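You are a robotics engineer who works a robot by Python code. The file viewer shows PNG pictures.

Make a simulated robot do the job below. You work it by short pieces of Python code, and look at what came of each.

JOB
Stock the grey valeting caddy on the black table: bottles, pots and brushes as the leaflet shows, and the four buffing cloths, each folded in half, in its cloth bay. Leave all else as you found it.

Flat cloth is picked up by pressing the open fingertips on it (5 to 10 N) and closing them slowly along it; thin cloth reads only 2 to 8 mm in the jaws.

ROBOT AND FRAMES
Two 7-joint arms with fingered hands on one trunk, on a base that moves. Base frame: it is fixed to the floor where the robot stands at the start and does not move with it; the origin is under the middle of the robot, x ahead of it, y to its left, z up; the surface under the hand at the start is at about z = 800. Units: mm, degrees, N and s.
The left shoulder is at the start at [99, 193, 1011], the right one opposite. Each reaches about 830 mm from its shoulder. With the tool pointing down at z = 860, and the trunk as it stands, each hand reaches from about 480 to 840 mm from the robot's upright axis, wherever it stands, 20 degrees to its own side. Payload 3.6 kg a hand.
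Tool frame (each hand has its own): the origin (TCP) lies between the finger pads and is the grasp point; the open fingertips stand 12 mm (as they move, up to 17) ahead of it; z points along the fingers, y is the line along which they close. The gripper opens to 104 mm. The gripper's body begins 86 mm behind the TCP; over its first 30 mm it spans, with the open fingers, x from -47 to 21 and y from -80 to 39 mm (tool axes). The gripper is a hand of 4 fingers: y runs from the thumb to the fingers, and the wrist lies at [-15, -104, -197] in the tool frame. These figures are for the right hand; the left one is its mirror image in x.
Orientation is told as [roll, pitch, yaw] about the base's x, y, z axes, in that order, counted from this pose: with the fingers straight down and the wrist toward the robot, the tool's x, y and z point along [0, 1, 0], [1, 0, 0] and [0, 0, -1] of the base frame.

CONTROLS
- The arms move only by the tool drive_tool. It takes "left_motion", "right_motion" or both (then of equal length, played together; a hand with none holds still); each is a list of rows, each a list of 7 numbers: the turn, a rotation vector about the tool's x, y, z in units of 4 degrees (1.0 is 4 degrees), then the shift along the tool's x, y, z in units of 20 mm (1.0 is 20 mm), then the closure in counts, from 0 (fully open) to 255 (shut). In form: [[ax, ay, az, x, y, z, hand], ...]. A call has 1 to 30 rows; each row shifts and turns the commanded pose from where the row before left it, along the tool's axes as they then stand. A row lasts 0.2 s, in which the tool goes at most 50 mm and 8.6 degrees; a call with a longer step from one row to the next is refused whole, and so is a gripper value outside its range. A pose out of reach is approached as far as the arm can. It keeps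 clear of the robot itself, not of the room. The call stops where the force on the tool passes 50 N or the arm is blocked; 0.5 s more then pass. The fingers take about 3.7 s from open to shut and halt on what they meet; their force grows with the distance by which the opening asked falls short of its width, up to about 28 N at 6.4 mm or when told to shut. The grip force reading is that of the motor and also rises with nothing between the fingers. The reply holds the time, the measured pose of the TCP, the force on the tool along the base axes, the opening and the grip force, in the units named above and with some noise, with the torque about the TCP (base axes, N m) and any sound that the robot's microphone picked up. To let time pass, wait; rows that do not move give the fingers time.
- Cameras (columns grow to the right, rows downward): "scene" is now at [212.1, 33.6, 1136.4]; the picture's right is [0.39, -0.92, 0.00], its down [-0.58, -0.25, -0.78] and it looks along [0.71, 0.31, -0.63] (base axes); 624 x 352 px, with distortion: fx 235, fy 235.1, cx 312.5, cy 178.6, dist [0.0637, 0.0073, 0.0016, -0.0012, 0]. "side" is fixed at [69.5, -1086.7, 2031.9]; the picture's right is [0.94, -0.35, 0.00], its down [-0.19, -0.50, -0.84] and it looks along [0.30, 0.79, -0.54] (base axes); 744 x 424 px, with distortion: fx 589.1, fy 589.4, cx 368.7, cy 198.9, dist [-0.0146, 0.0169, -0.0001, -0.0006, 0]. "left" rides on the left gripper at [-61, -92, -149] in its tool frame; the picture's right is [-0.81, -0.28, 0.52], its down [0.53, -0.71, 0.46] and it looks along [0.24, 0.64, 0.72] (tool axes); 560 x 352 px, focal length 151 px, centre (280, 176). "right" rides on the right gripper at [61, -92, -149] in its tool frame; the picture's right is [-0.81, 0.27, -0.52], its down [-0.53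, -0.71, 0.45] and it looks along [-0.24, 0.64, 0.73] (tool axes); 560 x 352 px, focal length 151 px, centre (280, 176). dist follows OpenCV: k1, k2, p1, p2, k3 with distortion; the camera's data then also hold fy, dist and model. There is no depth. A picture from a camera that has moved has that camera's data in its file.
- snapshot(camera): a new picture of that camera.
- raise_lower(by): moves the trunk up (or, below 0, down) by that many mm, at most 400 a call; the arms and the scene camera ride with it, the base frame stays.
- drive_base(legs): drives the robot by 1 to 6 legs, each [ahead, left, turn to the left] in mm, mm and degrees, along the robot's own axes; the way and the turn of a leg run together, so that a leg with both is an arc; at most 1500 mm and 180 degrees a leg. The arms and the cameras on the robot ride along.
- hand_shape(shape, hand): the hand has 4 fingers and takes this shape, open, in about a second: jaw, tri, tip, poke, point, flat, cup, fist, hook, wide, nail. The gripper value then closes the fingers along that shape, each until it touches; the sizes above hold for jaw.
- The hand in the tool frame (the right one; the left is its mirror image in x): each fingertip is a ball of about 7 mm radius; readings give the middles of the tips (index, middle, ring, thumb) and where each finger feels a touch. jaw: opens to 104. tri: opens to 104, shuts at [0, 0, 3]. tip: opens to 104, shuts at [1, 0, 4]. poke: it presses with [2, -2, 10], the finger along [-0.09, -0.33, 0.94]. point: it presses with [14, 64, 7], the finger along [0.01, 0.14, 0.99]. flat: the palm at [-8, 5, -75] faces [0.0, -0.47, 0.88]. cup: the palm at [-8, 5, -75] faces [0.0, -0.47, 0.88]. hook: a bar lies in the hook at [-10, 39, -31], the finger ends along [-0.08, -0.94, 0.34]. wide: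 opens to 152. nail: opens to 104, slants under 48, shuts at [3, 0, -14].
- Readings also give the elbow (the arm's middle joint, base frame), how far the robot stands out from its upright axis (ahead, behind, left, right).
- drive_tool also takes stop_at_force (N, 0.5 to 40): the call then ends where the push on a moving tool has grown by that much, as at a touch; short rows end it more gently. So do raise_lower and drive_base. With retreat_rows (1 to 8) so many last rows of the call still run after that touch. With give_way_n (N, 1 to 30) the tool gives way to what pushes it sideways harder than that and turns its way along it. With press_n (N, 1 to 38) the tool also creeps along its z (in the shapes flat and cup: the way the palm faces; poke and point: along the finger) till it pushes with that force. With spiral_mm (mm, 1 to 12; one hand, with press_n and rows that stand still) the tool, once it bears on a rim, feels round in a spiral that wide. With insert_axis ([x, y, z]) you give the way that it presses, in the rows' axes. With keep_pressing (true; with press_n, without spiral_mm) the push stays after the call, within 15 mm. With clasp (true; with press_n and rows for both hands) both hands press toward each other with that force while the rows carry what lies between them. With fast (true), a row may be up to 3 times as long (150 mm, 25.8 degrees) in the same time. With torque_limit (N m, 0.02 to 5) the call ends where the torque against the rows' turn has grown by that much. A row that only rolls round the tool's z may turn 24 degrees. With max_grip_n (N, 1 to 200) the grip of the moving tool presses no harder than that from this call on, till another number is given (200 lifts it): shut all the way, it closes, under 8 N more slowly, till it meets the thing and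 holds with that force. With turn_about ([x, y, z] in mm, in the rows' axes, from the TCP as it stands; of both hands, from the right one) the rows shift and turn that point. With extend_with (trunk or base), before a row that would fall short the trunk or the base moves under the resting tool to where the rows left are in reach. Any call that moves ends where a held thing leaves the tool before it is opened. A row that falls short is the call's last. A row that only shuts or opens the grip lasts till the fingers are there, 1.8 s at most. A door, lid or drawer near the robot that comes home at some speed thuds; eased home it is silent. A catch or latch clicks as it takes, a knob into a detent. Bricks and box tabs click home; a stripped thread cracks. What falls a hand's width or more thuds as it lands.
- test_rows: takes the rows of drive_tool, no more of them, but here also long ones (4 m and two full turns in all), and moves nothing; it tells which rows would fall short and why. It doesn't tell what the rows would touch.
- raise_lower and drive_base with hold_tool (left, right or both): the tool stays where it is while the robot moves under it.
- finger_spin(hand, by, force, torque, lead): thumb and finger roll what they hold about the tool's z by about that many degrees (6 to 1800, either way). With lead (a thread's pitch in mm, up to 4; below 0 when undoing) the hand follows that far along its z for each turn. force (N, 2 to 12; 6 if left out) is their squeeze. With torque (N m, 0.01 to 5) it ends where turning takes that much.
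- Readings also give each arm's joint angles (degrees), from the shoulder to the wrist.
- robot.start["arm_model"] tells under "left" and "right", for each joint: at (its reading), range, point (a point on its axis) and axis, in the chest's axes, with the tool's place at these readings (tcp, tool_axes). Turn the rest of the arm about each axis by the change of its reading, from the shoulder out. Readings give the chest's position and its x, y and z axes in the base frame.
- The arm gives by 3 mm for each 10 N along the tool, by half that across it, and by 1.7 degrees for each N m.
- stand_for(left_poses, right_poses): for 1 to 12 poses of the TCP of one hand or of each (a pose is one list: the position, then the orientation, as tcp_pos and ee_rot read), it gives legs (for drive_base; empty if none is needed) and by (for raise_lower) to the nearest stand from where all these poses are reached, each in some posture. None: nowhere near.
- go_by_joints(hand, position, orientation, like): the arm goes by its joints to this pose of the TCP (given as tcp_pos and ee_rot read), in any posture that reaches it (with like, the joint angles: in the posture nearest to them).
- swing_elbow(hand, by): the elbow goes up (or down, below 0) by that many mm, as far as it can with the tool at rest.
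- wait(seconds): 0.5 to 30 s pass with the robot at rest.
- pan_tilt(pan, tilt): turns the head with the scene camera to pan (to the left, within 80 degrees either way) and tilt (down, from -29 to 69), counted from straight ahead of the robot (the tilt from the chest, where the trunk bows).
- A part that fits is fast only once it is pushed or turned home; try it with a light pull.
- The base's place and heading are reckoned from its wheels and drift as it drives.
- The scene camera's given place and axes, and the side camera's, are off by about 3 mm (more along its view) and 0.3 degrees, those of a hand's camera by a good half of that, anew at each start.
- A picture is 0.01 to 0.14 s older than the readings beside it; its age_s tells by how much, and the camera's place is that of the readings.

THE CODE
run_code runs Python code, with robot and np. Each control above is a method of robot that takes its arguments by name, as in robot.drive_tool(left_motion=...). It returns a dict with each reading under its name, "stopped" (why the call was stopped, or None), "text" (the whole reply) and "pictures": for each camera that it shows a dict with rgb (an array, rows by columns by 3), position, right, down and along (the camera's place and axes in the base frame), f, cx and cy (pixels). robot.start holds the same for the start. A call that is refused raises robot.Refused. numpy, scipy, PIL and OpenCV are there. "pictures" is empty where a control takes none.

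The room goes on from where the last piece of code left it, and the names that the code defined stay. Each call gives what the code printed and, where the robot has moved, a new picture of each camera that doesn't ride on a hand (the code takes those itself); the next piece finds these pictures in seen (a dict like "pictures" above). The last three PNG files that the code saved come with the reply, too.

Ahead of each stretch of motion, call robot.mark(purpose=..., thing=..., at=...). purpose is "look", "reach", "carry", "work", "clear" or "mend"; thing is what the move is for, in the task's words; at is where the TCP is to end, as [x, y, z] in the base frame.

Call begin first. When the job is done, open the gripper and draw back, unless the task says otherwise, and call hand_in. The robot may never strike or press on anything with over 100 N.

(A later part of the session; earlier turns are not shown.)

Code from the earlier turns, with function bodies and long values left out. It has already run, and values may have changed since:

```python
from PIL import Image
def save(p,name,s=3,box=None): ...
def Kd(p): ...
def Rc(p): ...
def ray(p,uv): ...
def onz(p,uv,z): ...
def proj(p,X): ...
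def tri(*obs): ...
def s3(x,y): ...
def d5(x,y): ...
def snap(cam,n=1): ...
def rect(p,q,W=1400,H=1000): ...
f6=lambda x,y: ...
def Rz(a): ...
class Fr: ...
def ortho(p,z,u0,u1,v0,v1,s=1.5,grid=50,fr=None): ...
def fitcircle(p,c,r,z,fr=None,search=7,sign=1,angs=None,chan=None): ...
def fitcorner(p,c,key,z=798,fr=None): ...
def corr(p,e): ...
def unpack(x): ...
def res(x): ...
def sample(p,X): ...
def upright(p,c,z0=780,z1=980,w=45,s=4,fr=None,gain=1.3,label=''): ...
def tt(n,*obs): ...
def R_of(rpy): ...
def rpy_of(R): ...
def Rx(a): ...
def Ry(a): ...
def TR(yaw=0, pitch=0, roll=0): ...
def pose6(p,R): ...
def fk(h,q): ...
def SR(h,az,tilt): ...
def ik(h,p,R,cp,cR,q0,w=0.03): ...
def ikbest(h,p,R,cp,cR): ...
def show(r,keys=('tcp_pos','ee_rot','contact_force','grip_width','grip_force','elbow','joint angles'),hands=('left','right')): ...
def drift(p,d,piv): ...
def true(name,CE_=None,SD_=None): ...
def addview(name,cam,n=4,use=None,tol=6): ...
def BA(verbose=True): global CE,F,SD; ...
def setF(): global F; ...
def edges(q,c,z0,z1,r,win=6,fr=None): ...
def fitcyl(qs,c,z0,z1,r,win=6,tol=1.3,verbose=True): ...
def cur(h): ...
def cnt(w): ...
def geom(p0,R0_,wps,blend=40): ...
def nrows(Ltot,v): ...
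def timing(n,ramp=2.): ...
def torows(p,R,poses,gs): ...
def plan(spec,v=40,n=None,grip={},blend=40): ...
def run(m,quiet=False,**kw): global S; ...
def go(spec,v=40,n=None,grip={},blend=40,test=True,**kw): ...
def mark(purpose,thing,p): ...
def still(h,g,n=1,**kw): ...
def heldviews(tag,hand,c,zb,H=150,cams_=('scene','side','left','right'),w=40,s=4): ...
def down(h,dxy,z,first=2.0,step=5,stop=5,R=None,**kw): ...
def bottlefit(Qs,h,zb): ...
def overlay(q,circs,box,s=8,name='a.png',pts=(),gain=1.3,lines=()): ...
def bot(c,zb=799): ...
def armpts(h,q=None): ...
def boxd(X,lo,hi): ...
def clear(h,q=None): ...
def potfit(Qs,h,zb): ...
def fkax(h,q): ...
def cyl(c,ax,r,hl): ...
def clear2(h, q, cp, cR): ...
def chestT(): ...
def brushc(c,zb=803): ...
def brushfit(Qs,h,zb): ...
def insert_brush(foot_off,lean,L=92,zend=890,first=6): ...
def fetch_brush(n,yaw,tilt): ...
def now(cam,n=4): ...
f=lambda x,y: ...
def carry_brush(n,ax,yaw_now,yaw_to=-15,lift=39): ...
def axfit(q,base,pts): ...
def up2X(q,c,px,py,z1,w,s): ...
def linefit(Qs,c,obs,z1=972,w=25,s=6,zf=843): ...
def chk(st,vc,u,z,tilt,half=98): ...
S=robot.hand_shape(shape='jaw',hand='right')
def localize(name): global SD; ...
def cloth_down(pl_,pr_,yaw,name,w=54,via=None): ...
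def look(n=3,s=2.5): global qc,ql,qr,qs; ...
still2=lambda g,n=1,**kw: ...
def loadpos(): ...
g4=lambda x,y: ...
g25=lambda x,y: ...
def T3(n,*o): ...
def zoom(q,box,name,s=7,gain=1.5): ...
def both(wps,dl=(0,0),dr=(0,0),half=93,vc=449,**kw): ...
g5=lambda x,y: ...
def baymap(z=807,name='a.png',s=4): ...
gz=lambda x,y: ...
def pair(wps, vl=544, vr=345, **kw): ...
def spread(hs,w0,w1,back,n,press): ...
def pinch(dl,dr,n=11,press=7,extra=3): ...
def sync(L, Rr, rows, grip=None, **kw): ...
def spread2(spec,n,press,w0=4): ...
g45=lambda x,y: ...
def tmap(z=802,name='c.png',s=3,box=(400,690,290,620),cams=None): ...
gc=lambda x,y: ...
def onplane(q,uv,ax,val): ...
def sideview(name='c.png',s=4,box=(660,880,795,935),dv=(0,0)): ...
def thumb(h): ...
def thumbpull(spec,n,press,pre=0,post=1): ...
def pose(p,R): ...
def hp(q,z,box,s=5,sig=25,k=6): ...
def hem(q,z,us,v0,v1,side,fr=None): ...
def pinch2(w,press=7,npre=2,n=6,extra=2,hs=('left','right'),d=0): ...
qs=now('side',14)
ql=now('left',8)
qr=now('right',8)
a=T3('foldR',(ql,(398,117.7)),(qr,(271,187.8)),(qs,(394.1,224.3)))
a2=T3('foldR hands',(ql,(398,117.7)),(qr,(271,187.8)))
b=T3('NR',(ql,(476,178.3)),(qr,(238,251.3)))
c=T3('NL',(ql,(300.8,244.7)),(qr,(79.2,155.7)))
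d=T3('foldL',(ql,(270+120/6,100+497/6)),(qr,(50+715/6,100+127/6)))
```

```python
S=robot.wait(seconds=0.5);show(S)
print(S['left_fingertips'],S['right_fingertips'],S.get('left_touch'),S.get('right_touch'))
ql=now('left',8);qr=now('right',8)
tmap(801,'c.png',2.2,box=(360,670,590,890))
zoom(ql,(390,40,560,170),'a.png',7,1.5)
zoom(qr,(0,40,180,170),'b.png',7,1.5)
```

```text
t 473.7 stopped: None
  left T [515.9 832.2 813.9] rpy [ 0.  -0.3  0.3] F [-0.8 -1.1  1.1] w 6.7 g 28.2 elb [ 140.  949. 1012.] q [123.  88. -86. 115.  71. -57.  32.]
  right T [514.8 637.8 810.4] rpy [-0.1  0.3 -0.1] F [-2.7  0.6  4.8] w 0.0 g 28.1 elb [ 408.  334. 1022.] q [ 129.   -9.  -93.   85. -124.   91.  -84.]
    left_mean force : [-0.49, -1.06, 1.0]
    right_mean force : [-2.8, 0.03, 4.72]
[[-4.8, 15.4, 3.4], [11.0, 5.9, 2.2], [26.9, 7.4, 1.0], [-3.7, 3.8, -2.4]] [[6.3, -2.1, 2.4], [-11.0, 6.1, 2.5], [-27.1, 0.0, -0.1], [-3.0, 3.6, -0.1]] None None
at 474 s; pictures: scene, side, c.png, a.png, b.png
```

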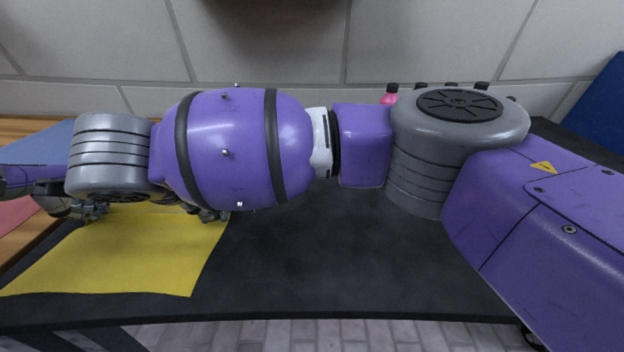

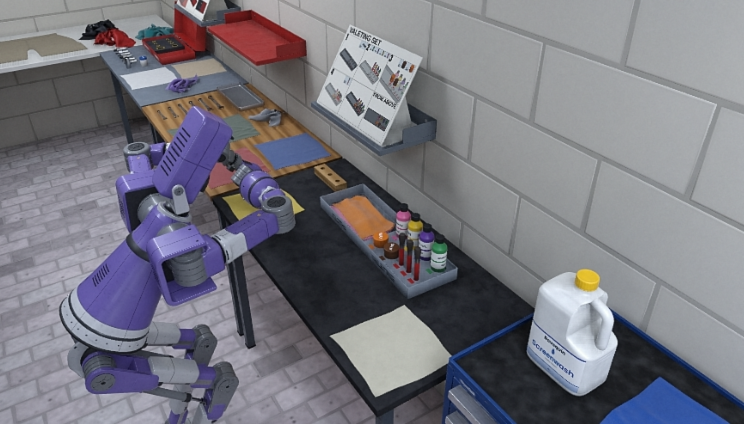

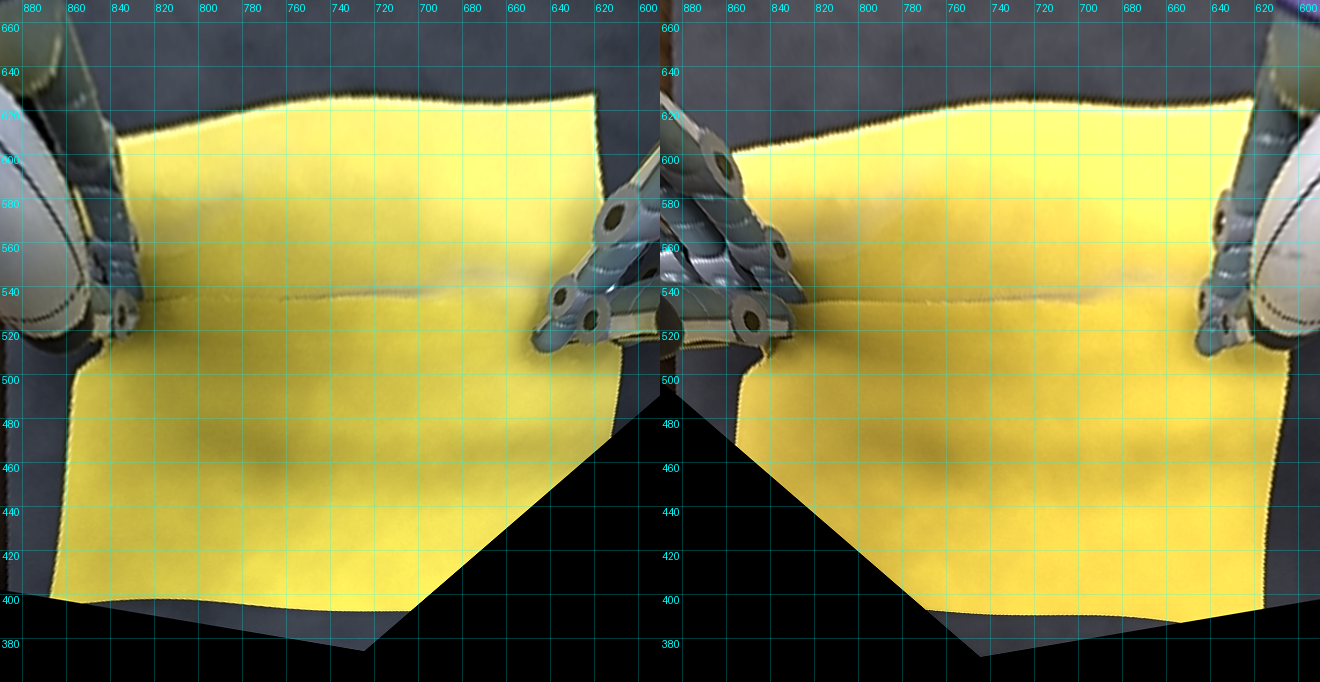

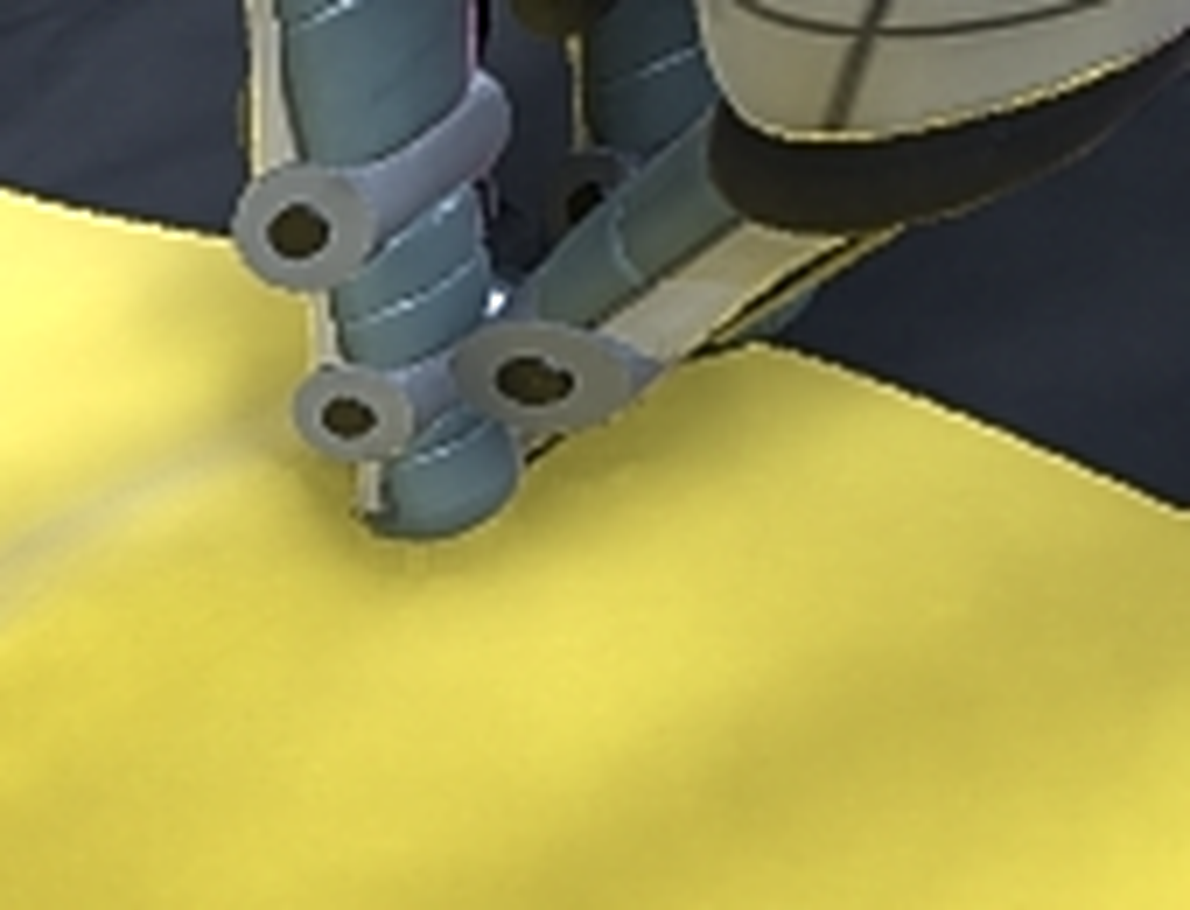

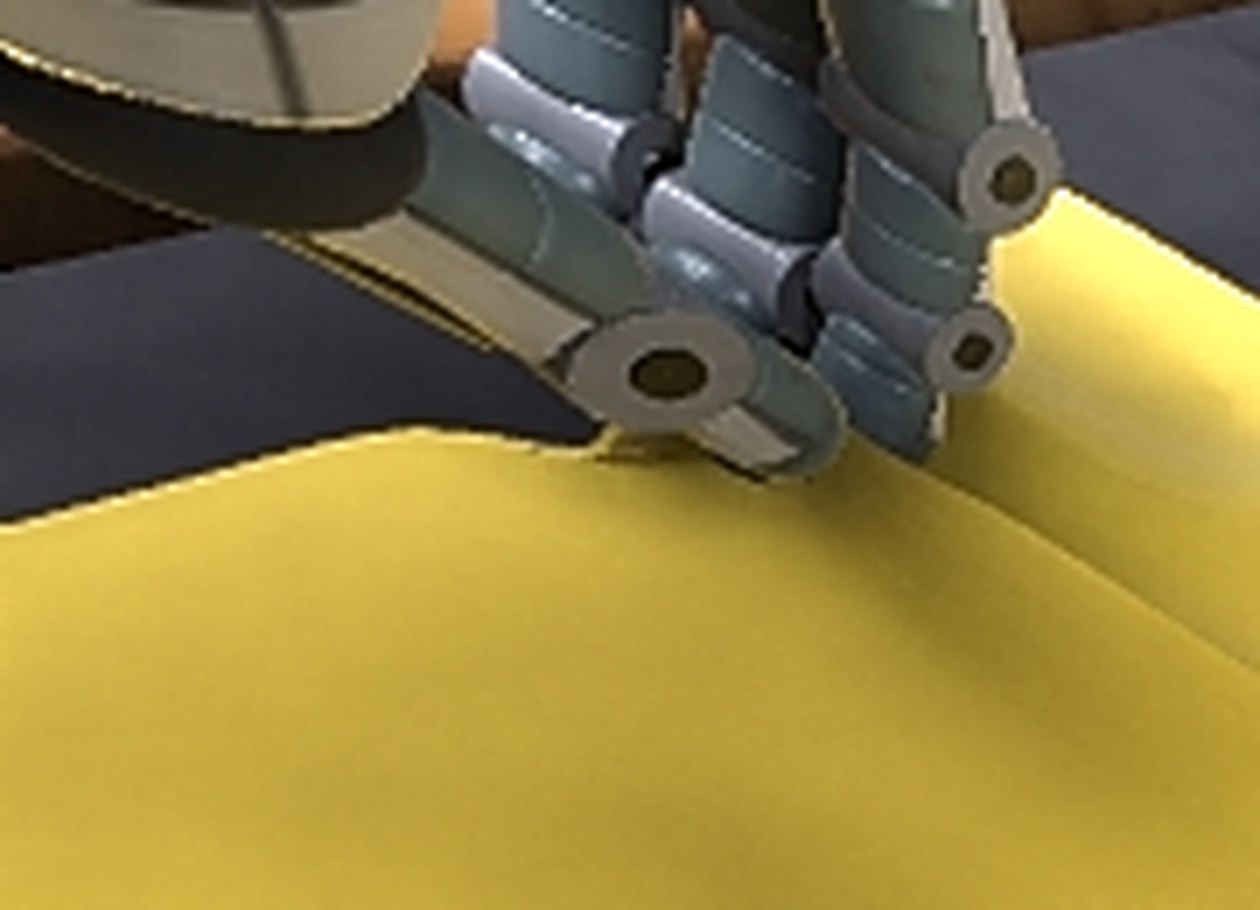

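```python
mark('mend','yellow buffing cloth',(515,637,813))
sync([((516,832,822),0),((516,830,845),0),((516,830,848),0)],[((515,637,822),0),((515,637,830),0),((515,637,830),0)],[3,5,5],grip={'left':255.,'right':([0,2,12,13],[255,255,cnt(54),cnt(54)])})
print(S['left_fingertips'],S['right_fingertips'])
look();tmap(801,'c.png',2.2,box=(360,670,590,890))
```

```text
t 477.4 stopped: None
  left T [516.7 830.5 847.5] rpy [ 0.  -0.2  0.3] F [-0.7 -0.4  0.1] w 6.7 g 28.3 elb [ 143.  949. 1016.] q [126.  88. -82. 115.  74. -63.  31.]
  right T [515.9 636.1 827.8] rpy [-0.1 -0.1 -0.1] F [-0.2 -0.3 -0.3] w 52.8 g 0.0 elb [ 408.  333. 1032.] q [ 131.   -9.  -91.   86. -123.   92.  -85.]
    left joints allow a turn about the tool's z of : [180.0, -160.0]
    right joints allow a turn about the tool's z of : [30.0, -70.0]
[[-4.8, 15.4, 3.4], [11.0, 5.9, 2.2], [26.9, 7.4, 1.0], [-3.7, 3.8, -2.4]] [[5.5, 34.2, 4.0], [-11.4, 34.8, 4.1], [-28.2, 33.6, -0.2], [0.0, -34.8, 2.9]]
at 477 s; pictures: scene, side, a.png, b.png, c.png
```

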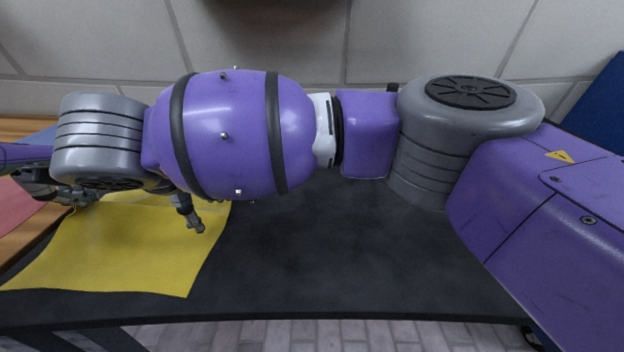

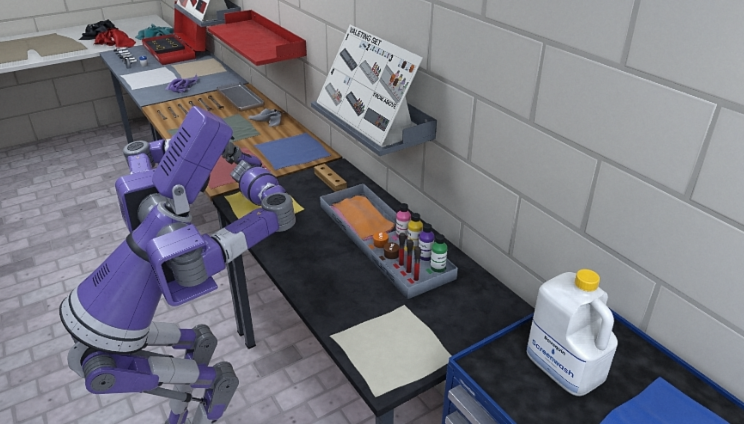

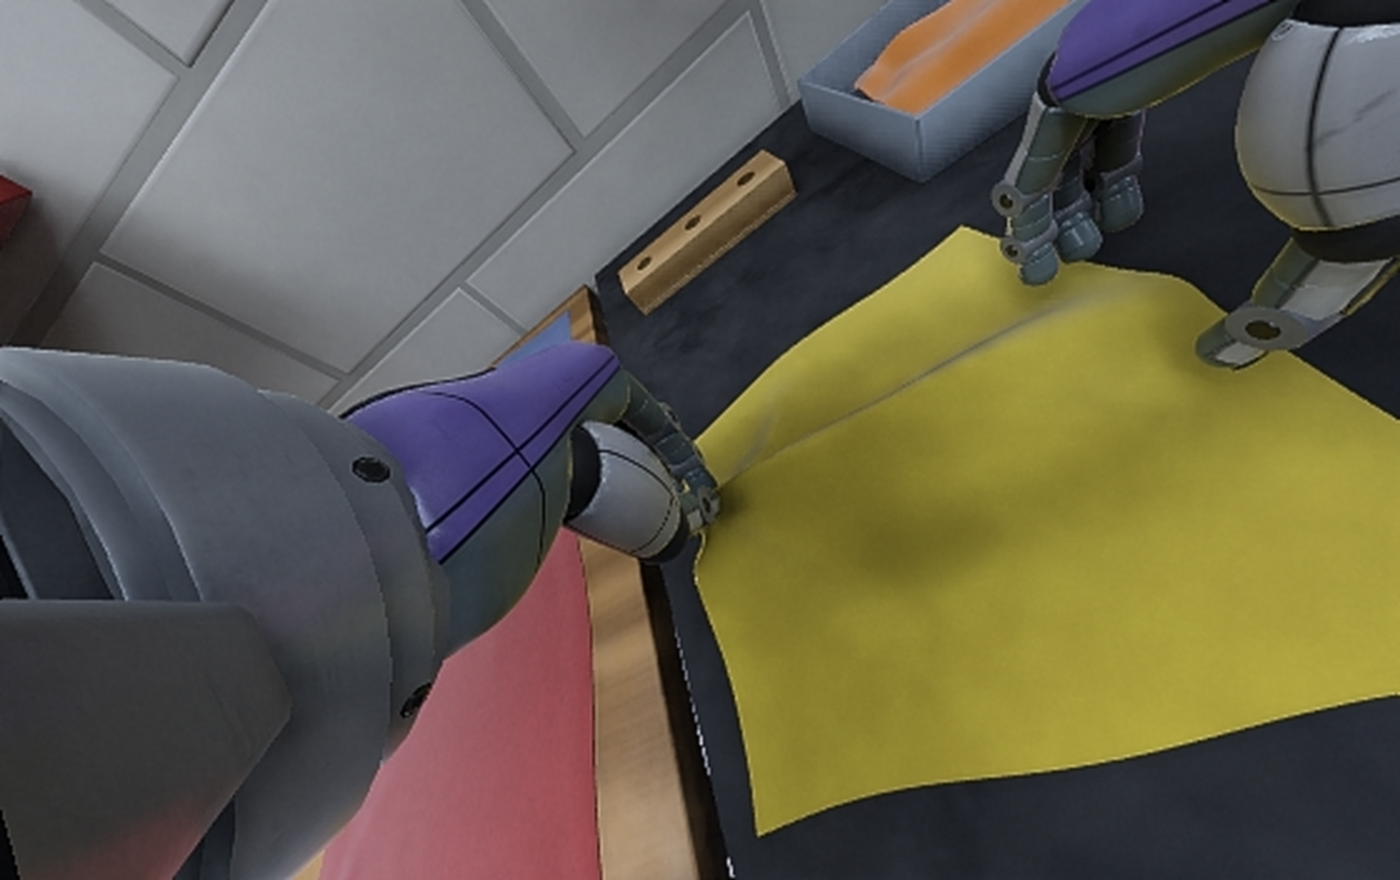

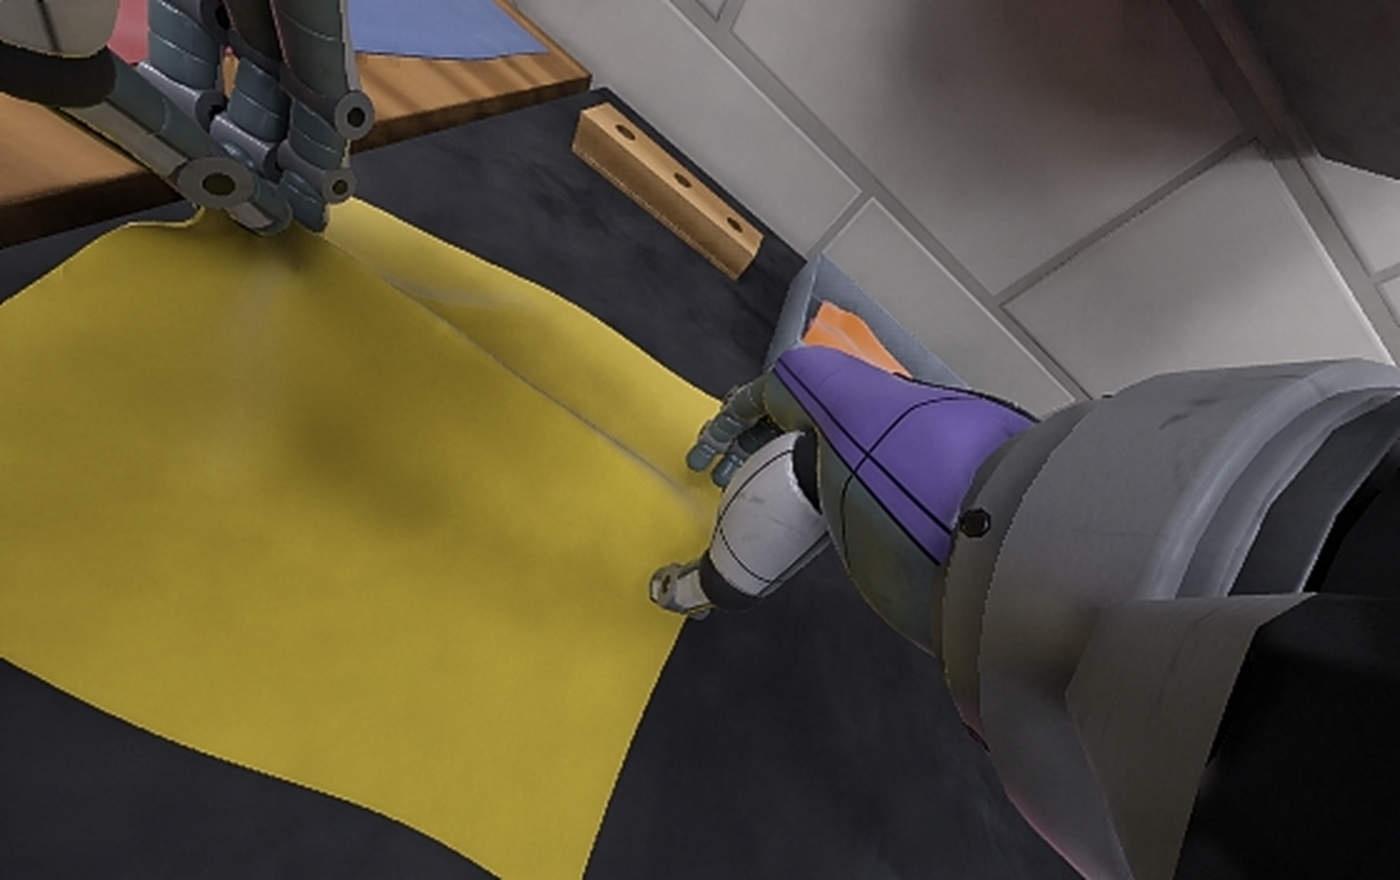

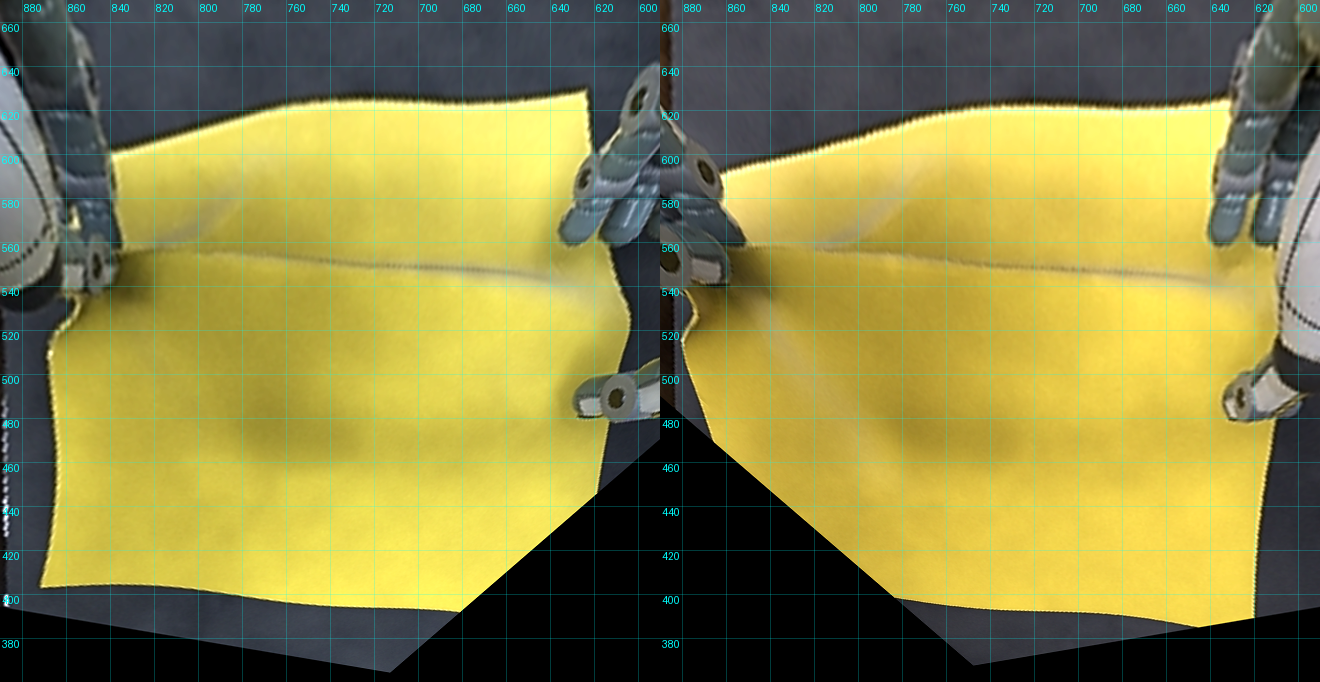

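```python
go({'right':[((521.5,647.5,828),TR(0,-0.2),8),((521.5,647.5,814),TR(0,-0.2))]},n=5,grip={'right':cnt(42)})
print(S['right_fingertips'])
pinch2(42,press=7,npre=3,n=7,extra=3,hs=('right',))
look();tmap(801,'c.png',2.2,box=(360,670,590,890))
```

```text
t 478.8 stopped: None
  right T [521.5 647.9 814.4] rpy [-0.2 -0.2 -0. ] F [-0.4  0.1 -0.2] w 41.5 g 0.0 elb [ 405.  345. 1024.] q [ 130.  -11.  -93.   82. -124.   90.  -86.]
    right joints allow a turn about the tool's z of : [20.0, -70.0]
[[6.6, 27.8, 4.2], [-11.0, 28.2, 4.4], [-28.3, 29.3, -0.6], [0.1, -29.2, 2.8]]
t 483.5 stopped: None
  right T [523.4 646.4 810.4] rpy [ 0.1 -0.4 -0.3] F [ 1.2 -3.7  6.9] w 6.4 g 28.0 elb [ 405.  344. 1022.] q [ 129.  -11.  -93.   82. -125.   90.  -85.]
    left_mean force : [-0.49, -0.73, 0.04]
    right_mean force : [-0.09, -1.02, 6.1]
    right_touch : [[10.7, 8.3, 10.1], None, None, None]
    right joints allow a turn about the tool's z of : [20.0, -70.0]
[[-4.8, 15.4, 3.4], [11.0, 5.9, 2.2], [26.9, 7.4, 1.0], [-3.7, 3.8, -2.4]] [[12.9, 6.0, 3.7], [-11.2, 14.0, 1.8], [-27.5, 8.8, 0.7], [-0.1, 4.1, -2.2]]
at 484 s; pictures: scene, side, a.png, b.png, c.png
```

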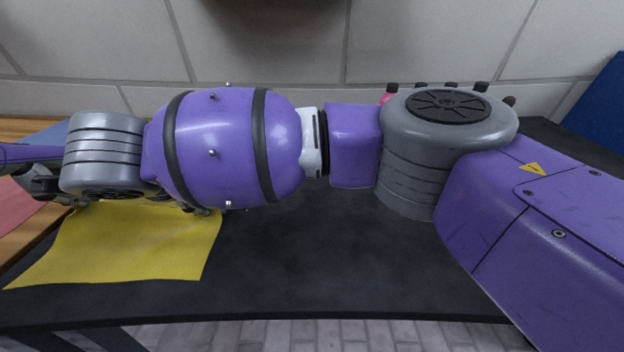

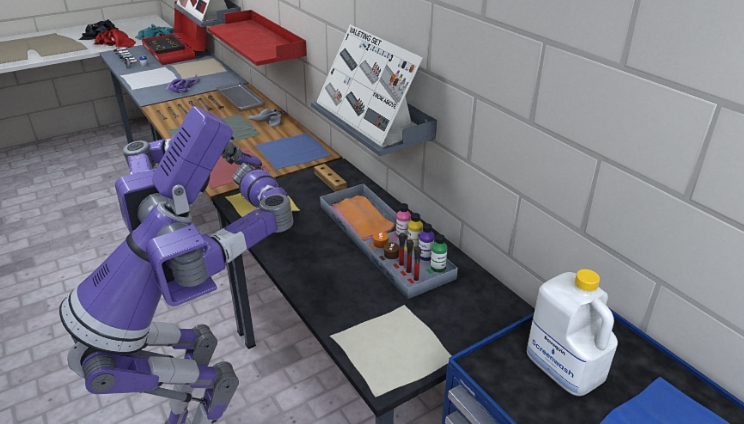

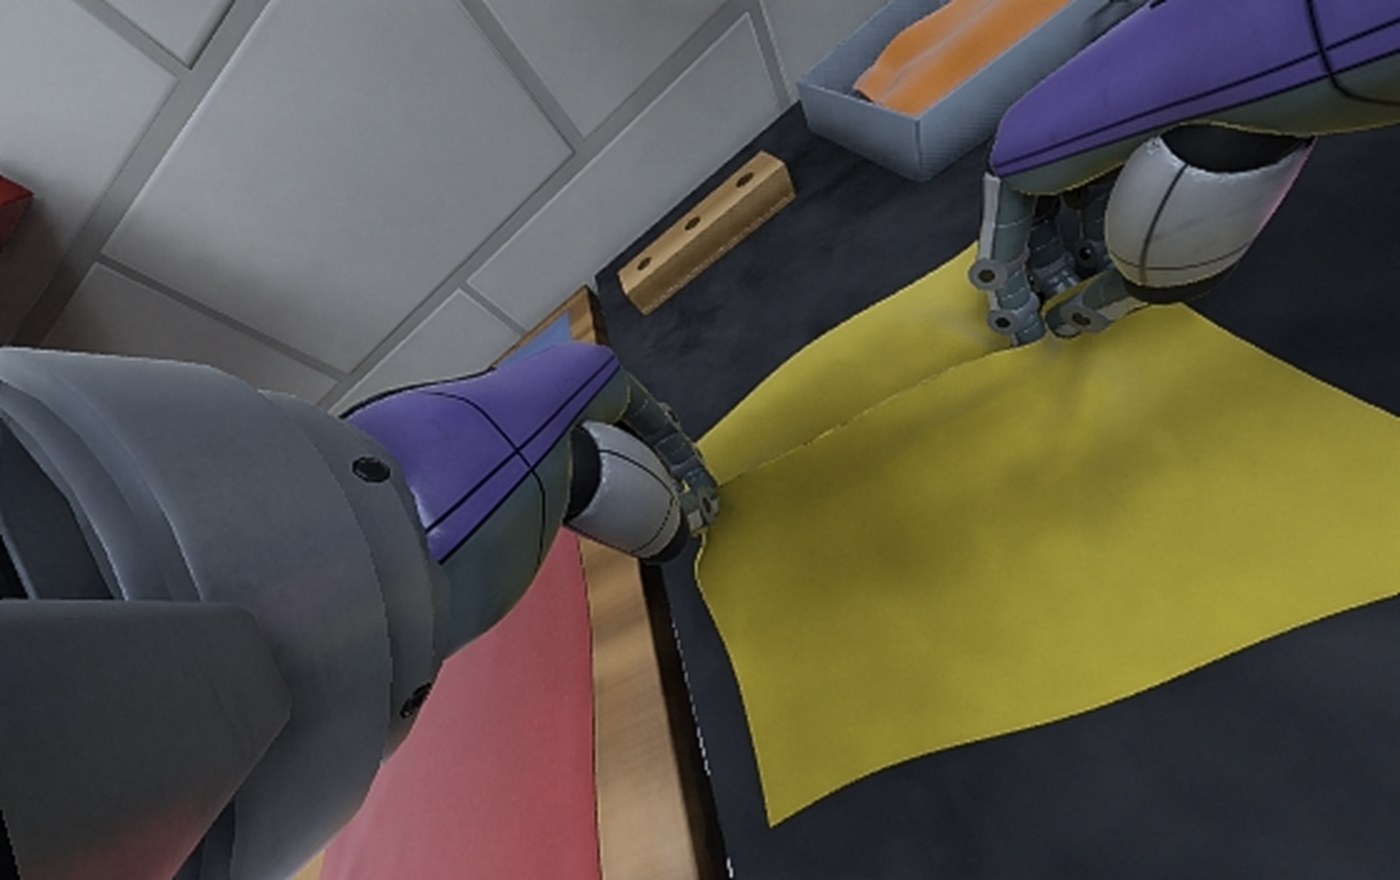

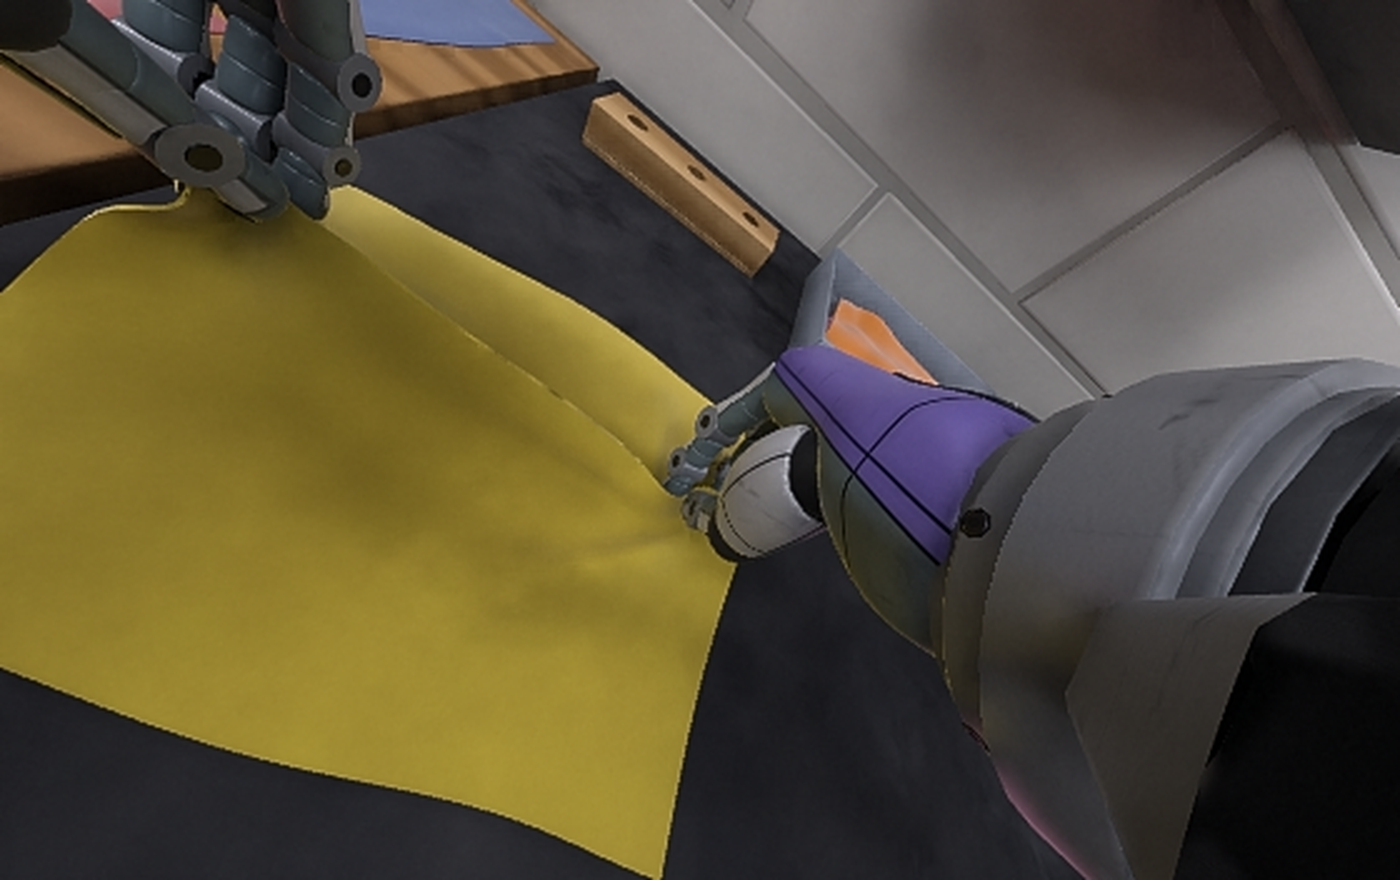

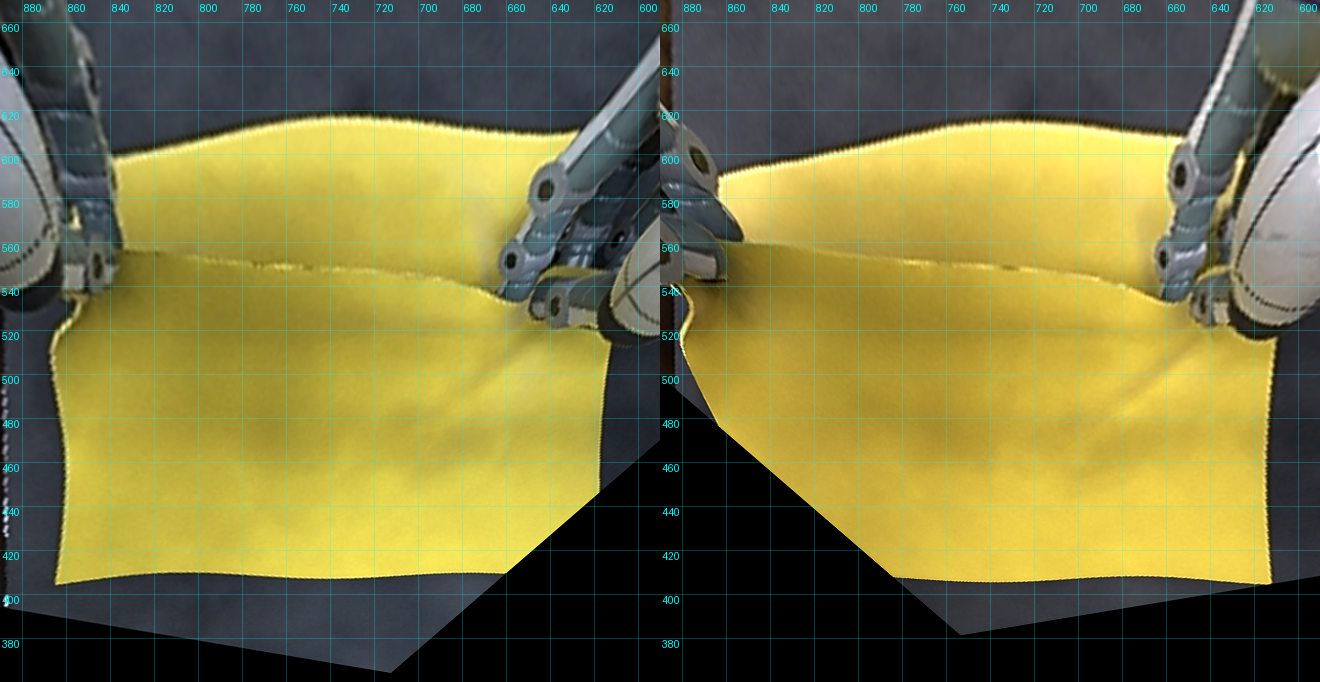

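```python
mark('carry','yellow buffing cloth',(580,541,965))
sync([((518,830,862),0),((524,822,928),0),((545,690,962),0),((580,541,965),0)],[((523,646,842),0),((524,638,926),0),((545,505,962),0),((580,356,965),0)],[4,5,6,6])
look()
qc=now('scene',8);qs=now('side',12)
A=Image.fromarray(np.clip(qc['rgb'][90:220,220:410]*1.3,0,255).astype(np.uint8)).resize((950,650),Image.BICUBIC)
B=Image.fromarray(np.clip(qs['rgb'][185:260,290:350]*1.3,0,255).astype(np.uint8)).resize((520,650),Image.BICUBIC)
Image.fromarray(np.hstack([A,B])).save('c.png')
print(S['left_fingertips'],S['right_fingertips'])
```

```text
t 488.3 stopped: None
  left T [579.5 540.7 963.9] rpy [ 0.   0.3 -0.2] F [-0.8 -1.5  0. ] w 5.8 g 27.4 elb [ 359.  807. 1078.] q [141.  37. -79. 105.  72. -91.  65.]
  right T [580.9 358.2 961.9] rpy [0.1 0.4 0.6] F [-0.3  1.  -0.6] w 5.5 g 28.0 elb [ 360.   87. 1089.] q [ 144.   38.  -83.  105. -107.   88. -113.]
    left joints allow a turn about the tool's z of : [130.0, -120.0]
    right joints allow a turn about the tool's z of : [120.0, -40.0]
[[-4.8, 15.4, 3.4], [10.5, 5.3, 1.3], [26.9, 7.4, 1.0], [-3.7, 3.8, -2.4]] [[12.9, 3.3, 1.7], [-10.8, 16.2, 3.5], [-27.8, 7.1, 0.6], [-0.7, 6.7, -2.0]]
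at 489 s; pictures: scene, side, a.png, b.png, c.png
```

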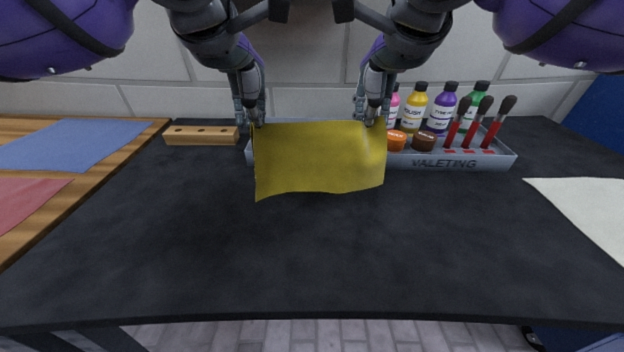

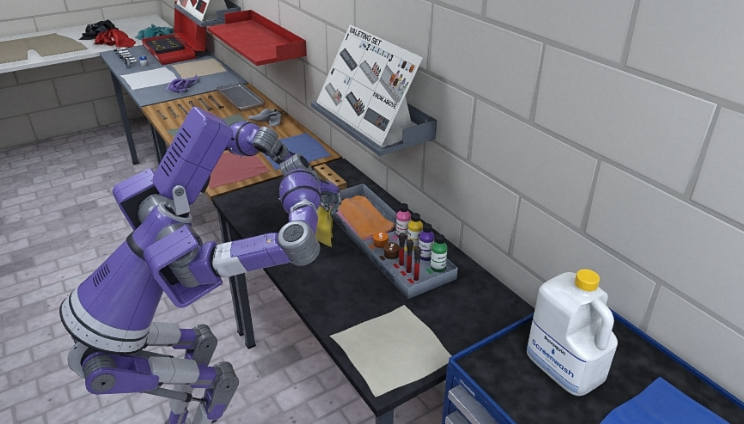

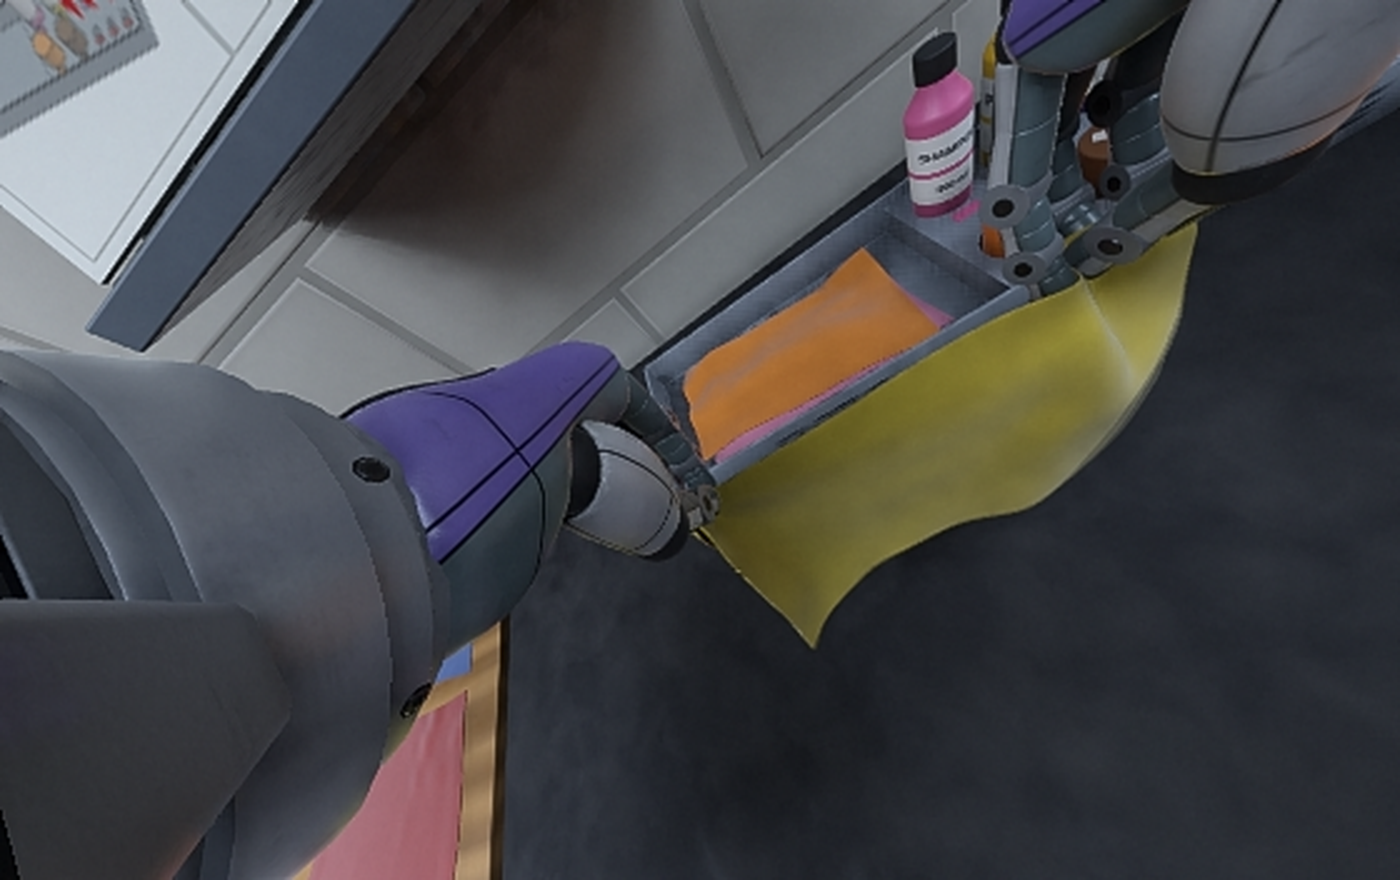

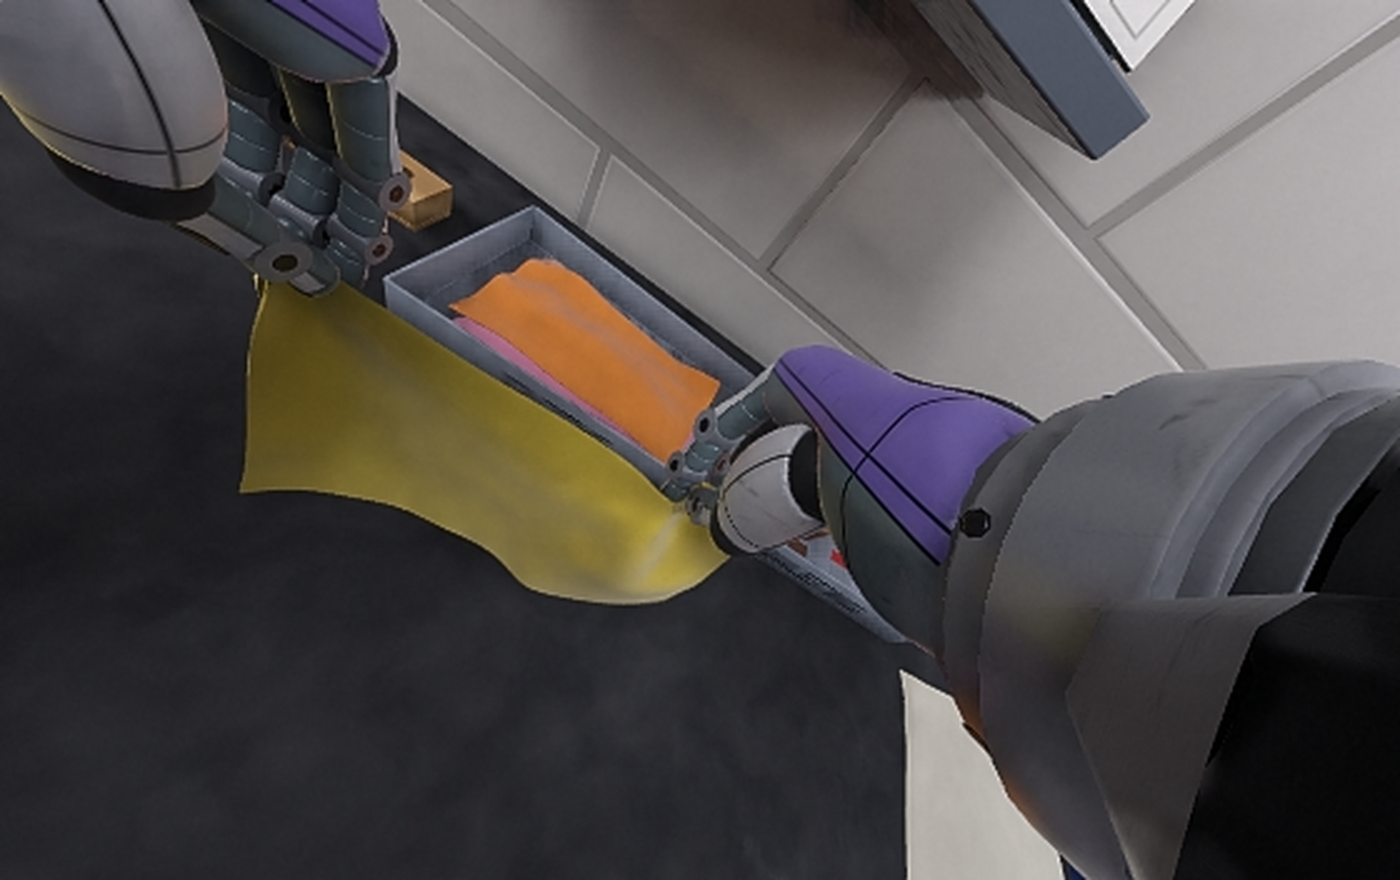

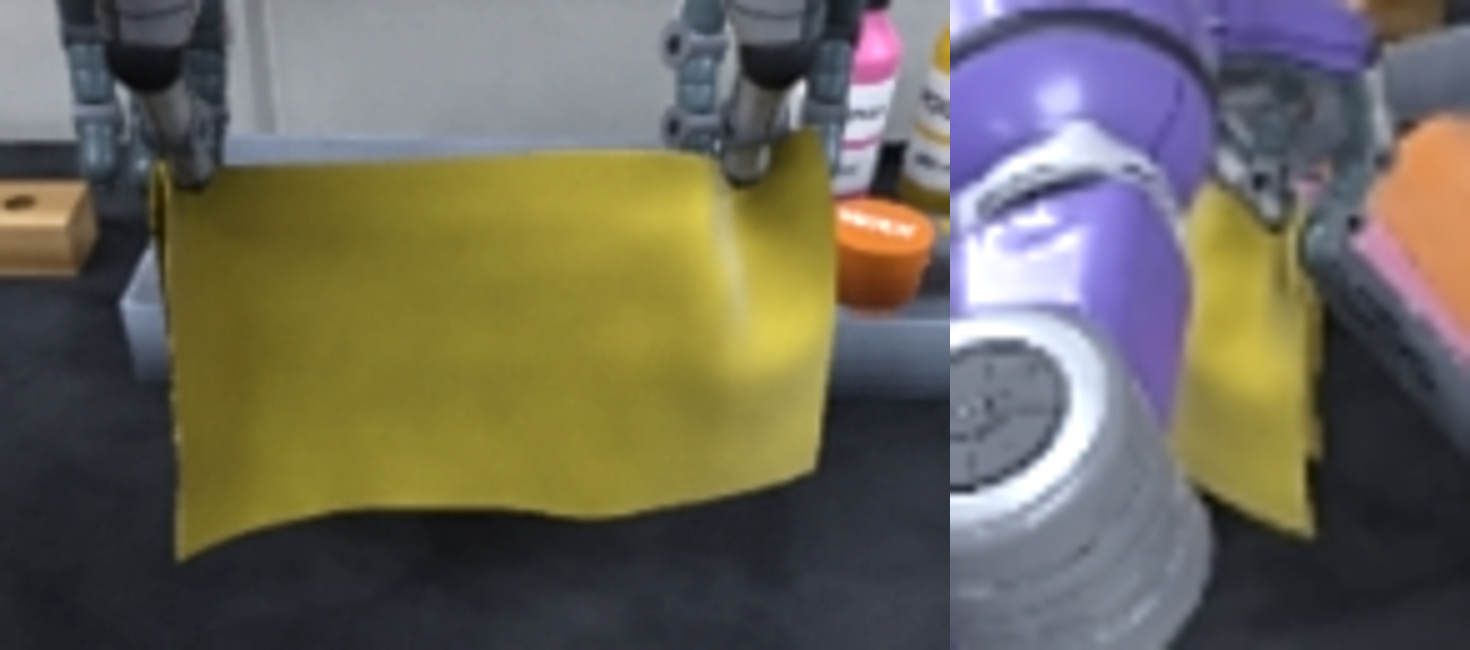

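```python
ql=now('left',6);qr=now('right',6)
NL=T3('NL',(qc,(220+180/5,90+562/5)),(ql,(815/2.5,648/2.5)),(qr,(241/2.5,491/2.5)))
NR=T3('NR',(qc,(220+816/5,90+470/5)),(qs,(290+(1311-950)/8.667,185+538/8.667)))
for v in (NR[1]-10,NR[1],NR[1]+10): print('FR',onplane(qs,(290+(1321-950)/8.667,185+458/8.667),1,v))
print('topR',T3('topR',(qc,(220+812/5,90+130/5)),(qs,(290+(1298-950)/8.667,185+200/8.667))))
for u in(555,575): print('mid',onplane(qc,(220+480/5,90+510/5),0,u))
zoom(qs,(305,195,345,255),'c.png',16,1.4);zoom(qc,(240,110,280,210),'a.png',10,1.6)
```

```text
NL [528.  550.4 833.3] [array([-0.2, -0. ]), array([ 0.2, -0.2]), array([-0.1,  0. ])]
NR [574.8 311.4 839.1] [array([-0.1, -0.2]), array([-0.1,  0.1])]
FR [575.6 301.4 883.6]
FR [580.9 311.4 875.3]
FR [586.1 321.4 867. ]
topR [588.1 335.9 974.1] [array([-0.4, -1.3]), array([-0.1,  0.7])]
topR [588.1 335.9 974.1]
mid [555.  441.6 834.5]
mid [575.  441.4 816.4]
at 489 s; pictures: c.png, a.png
```

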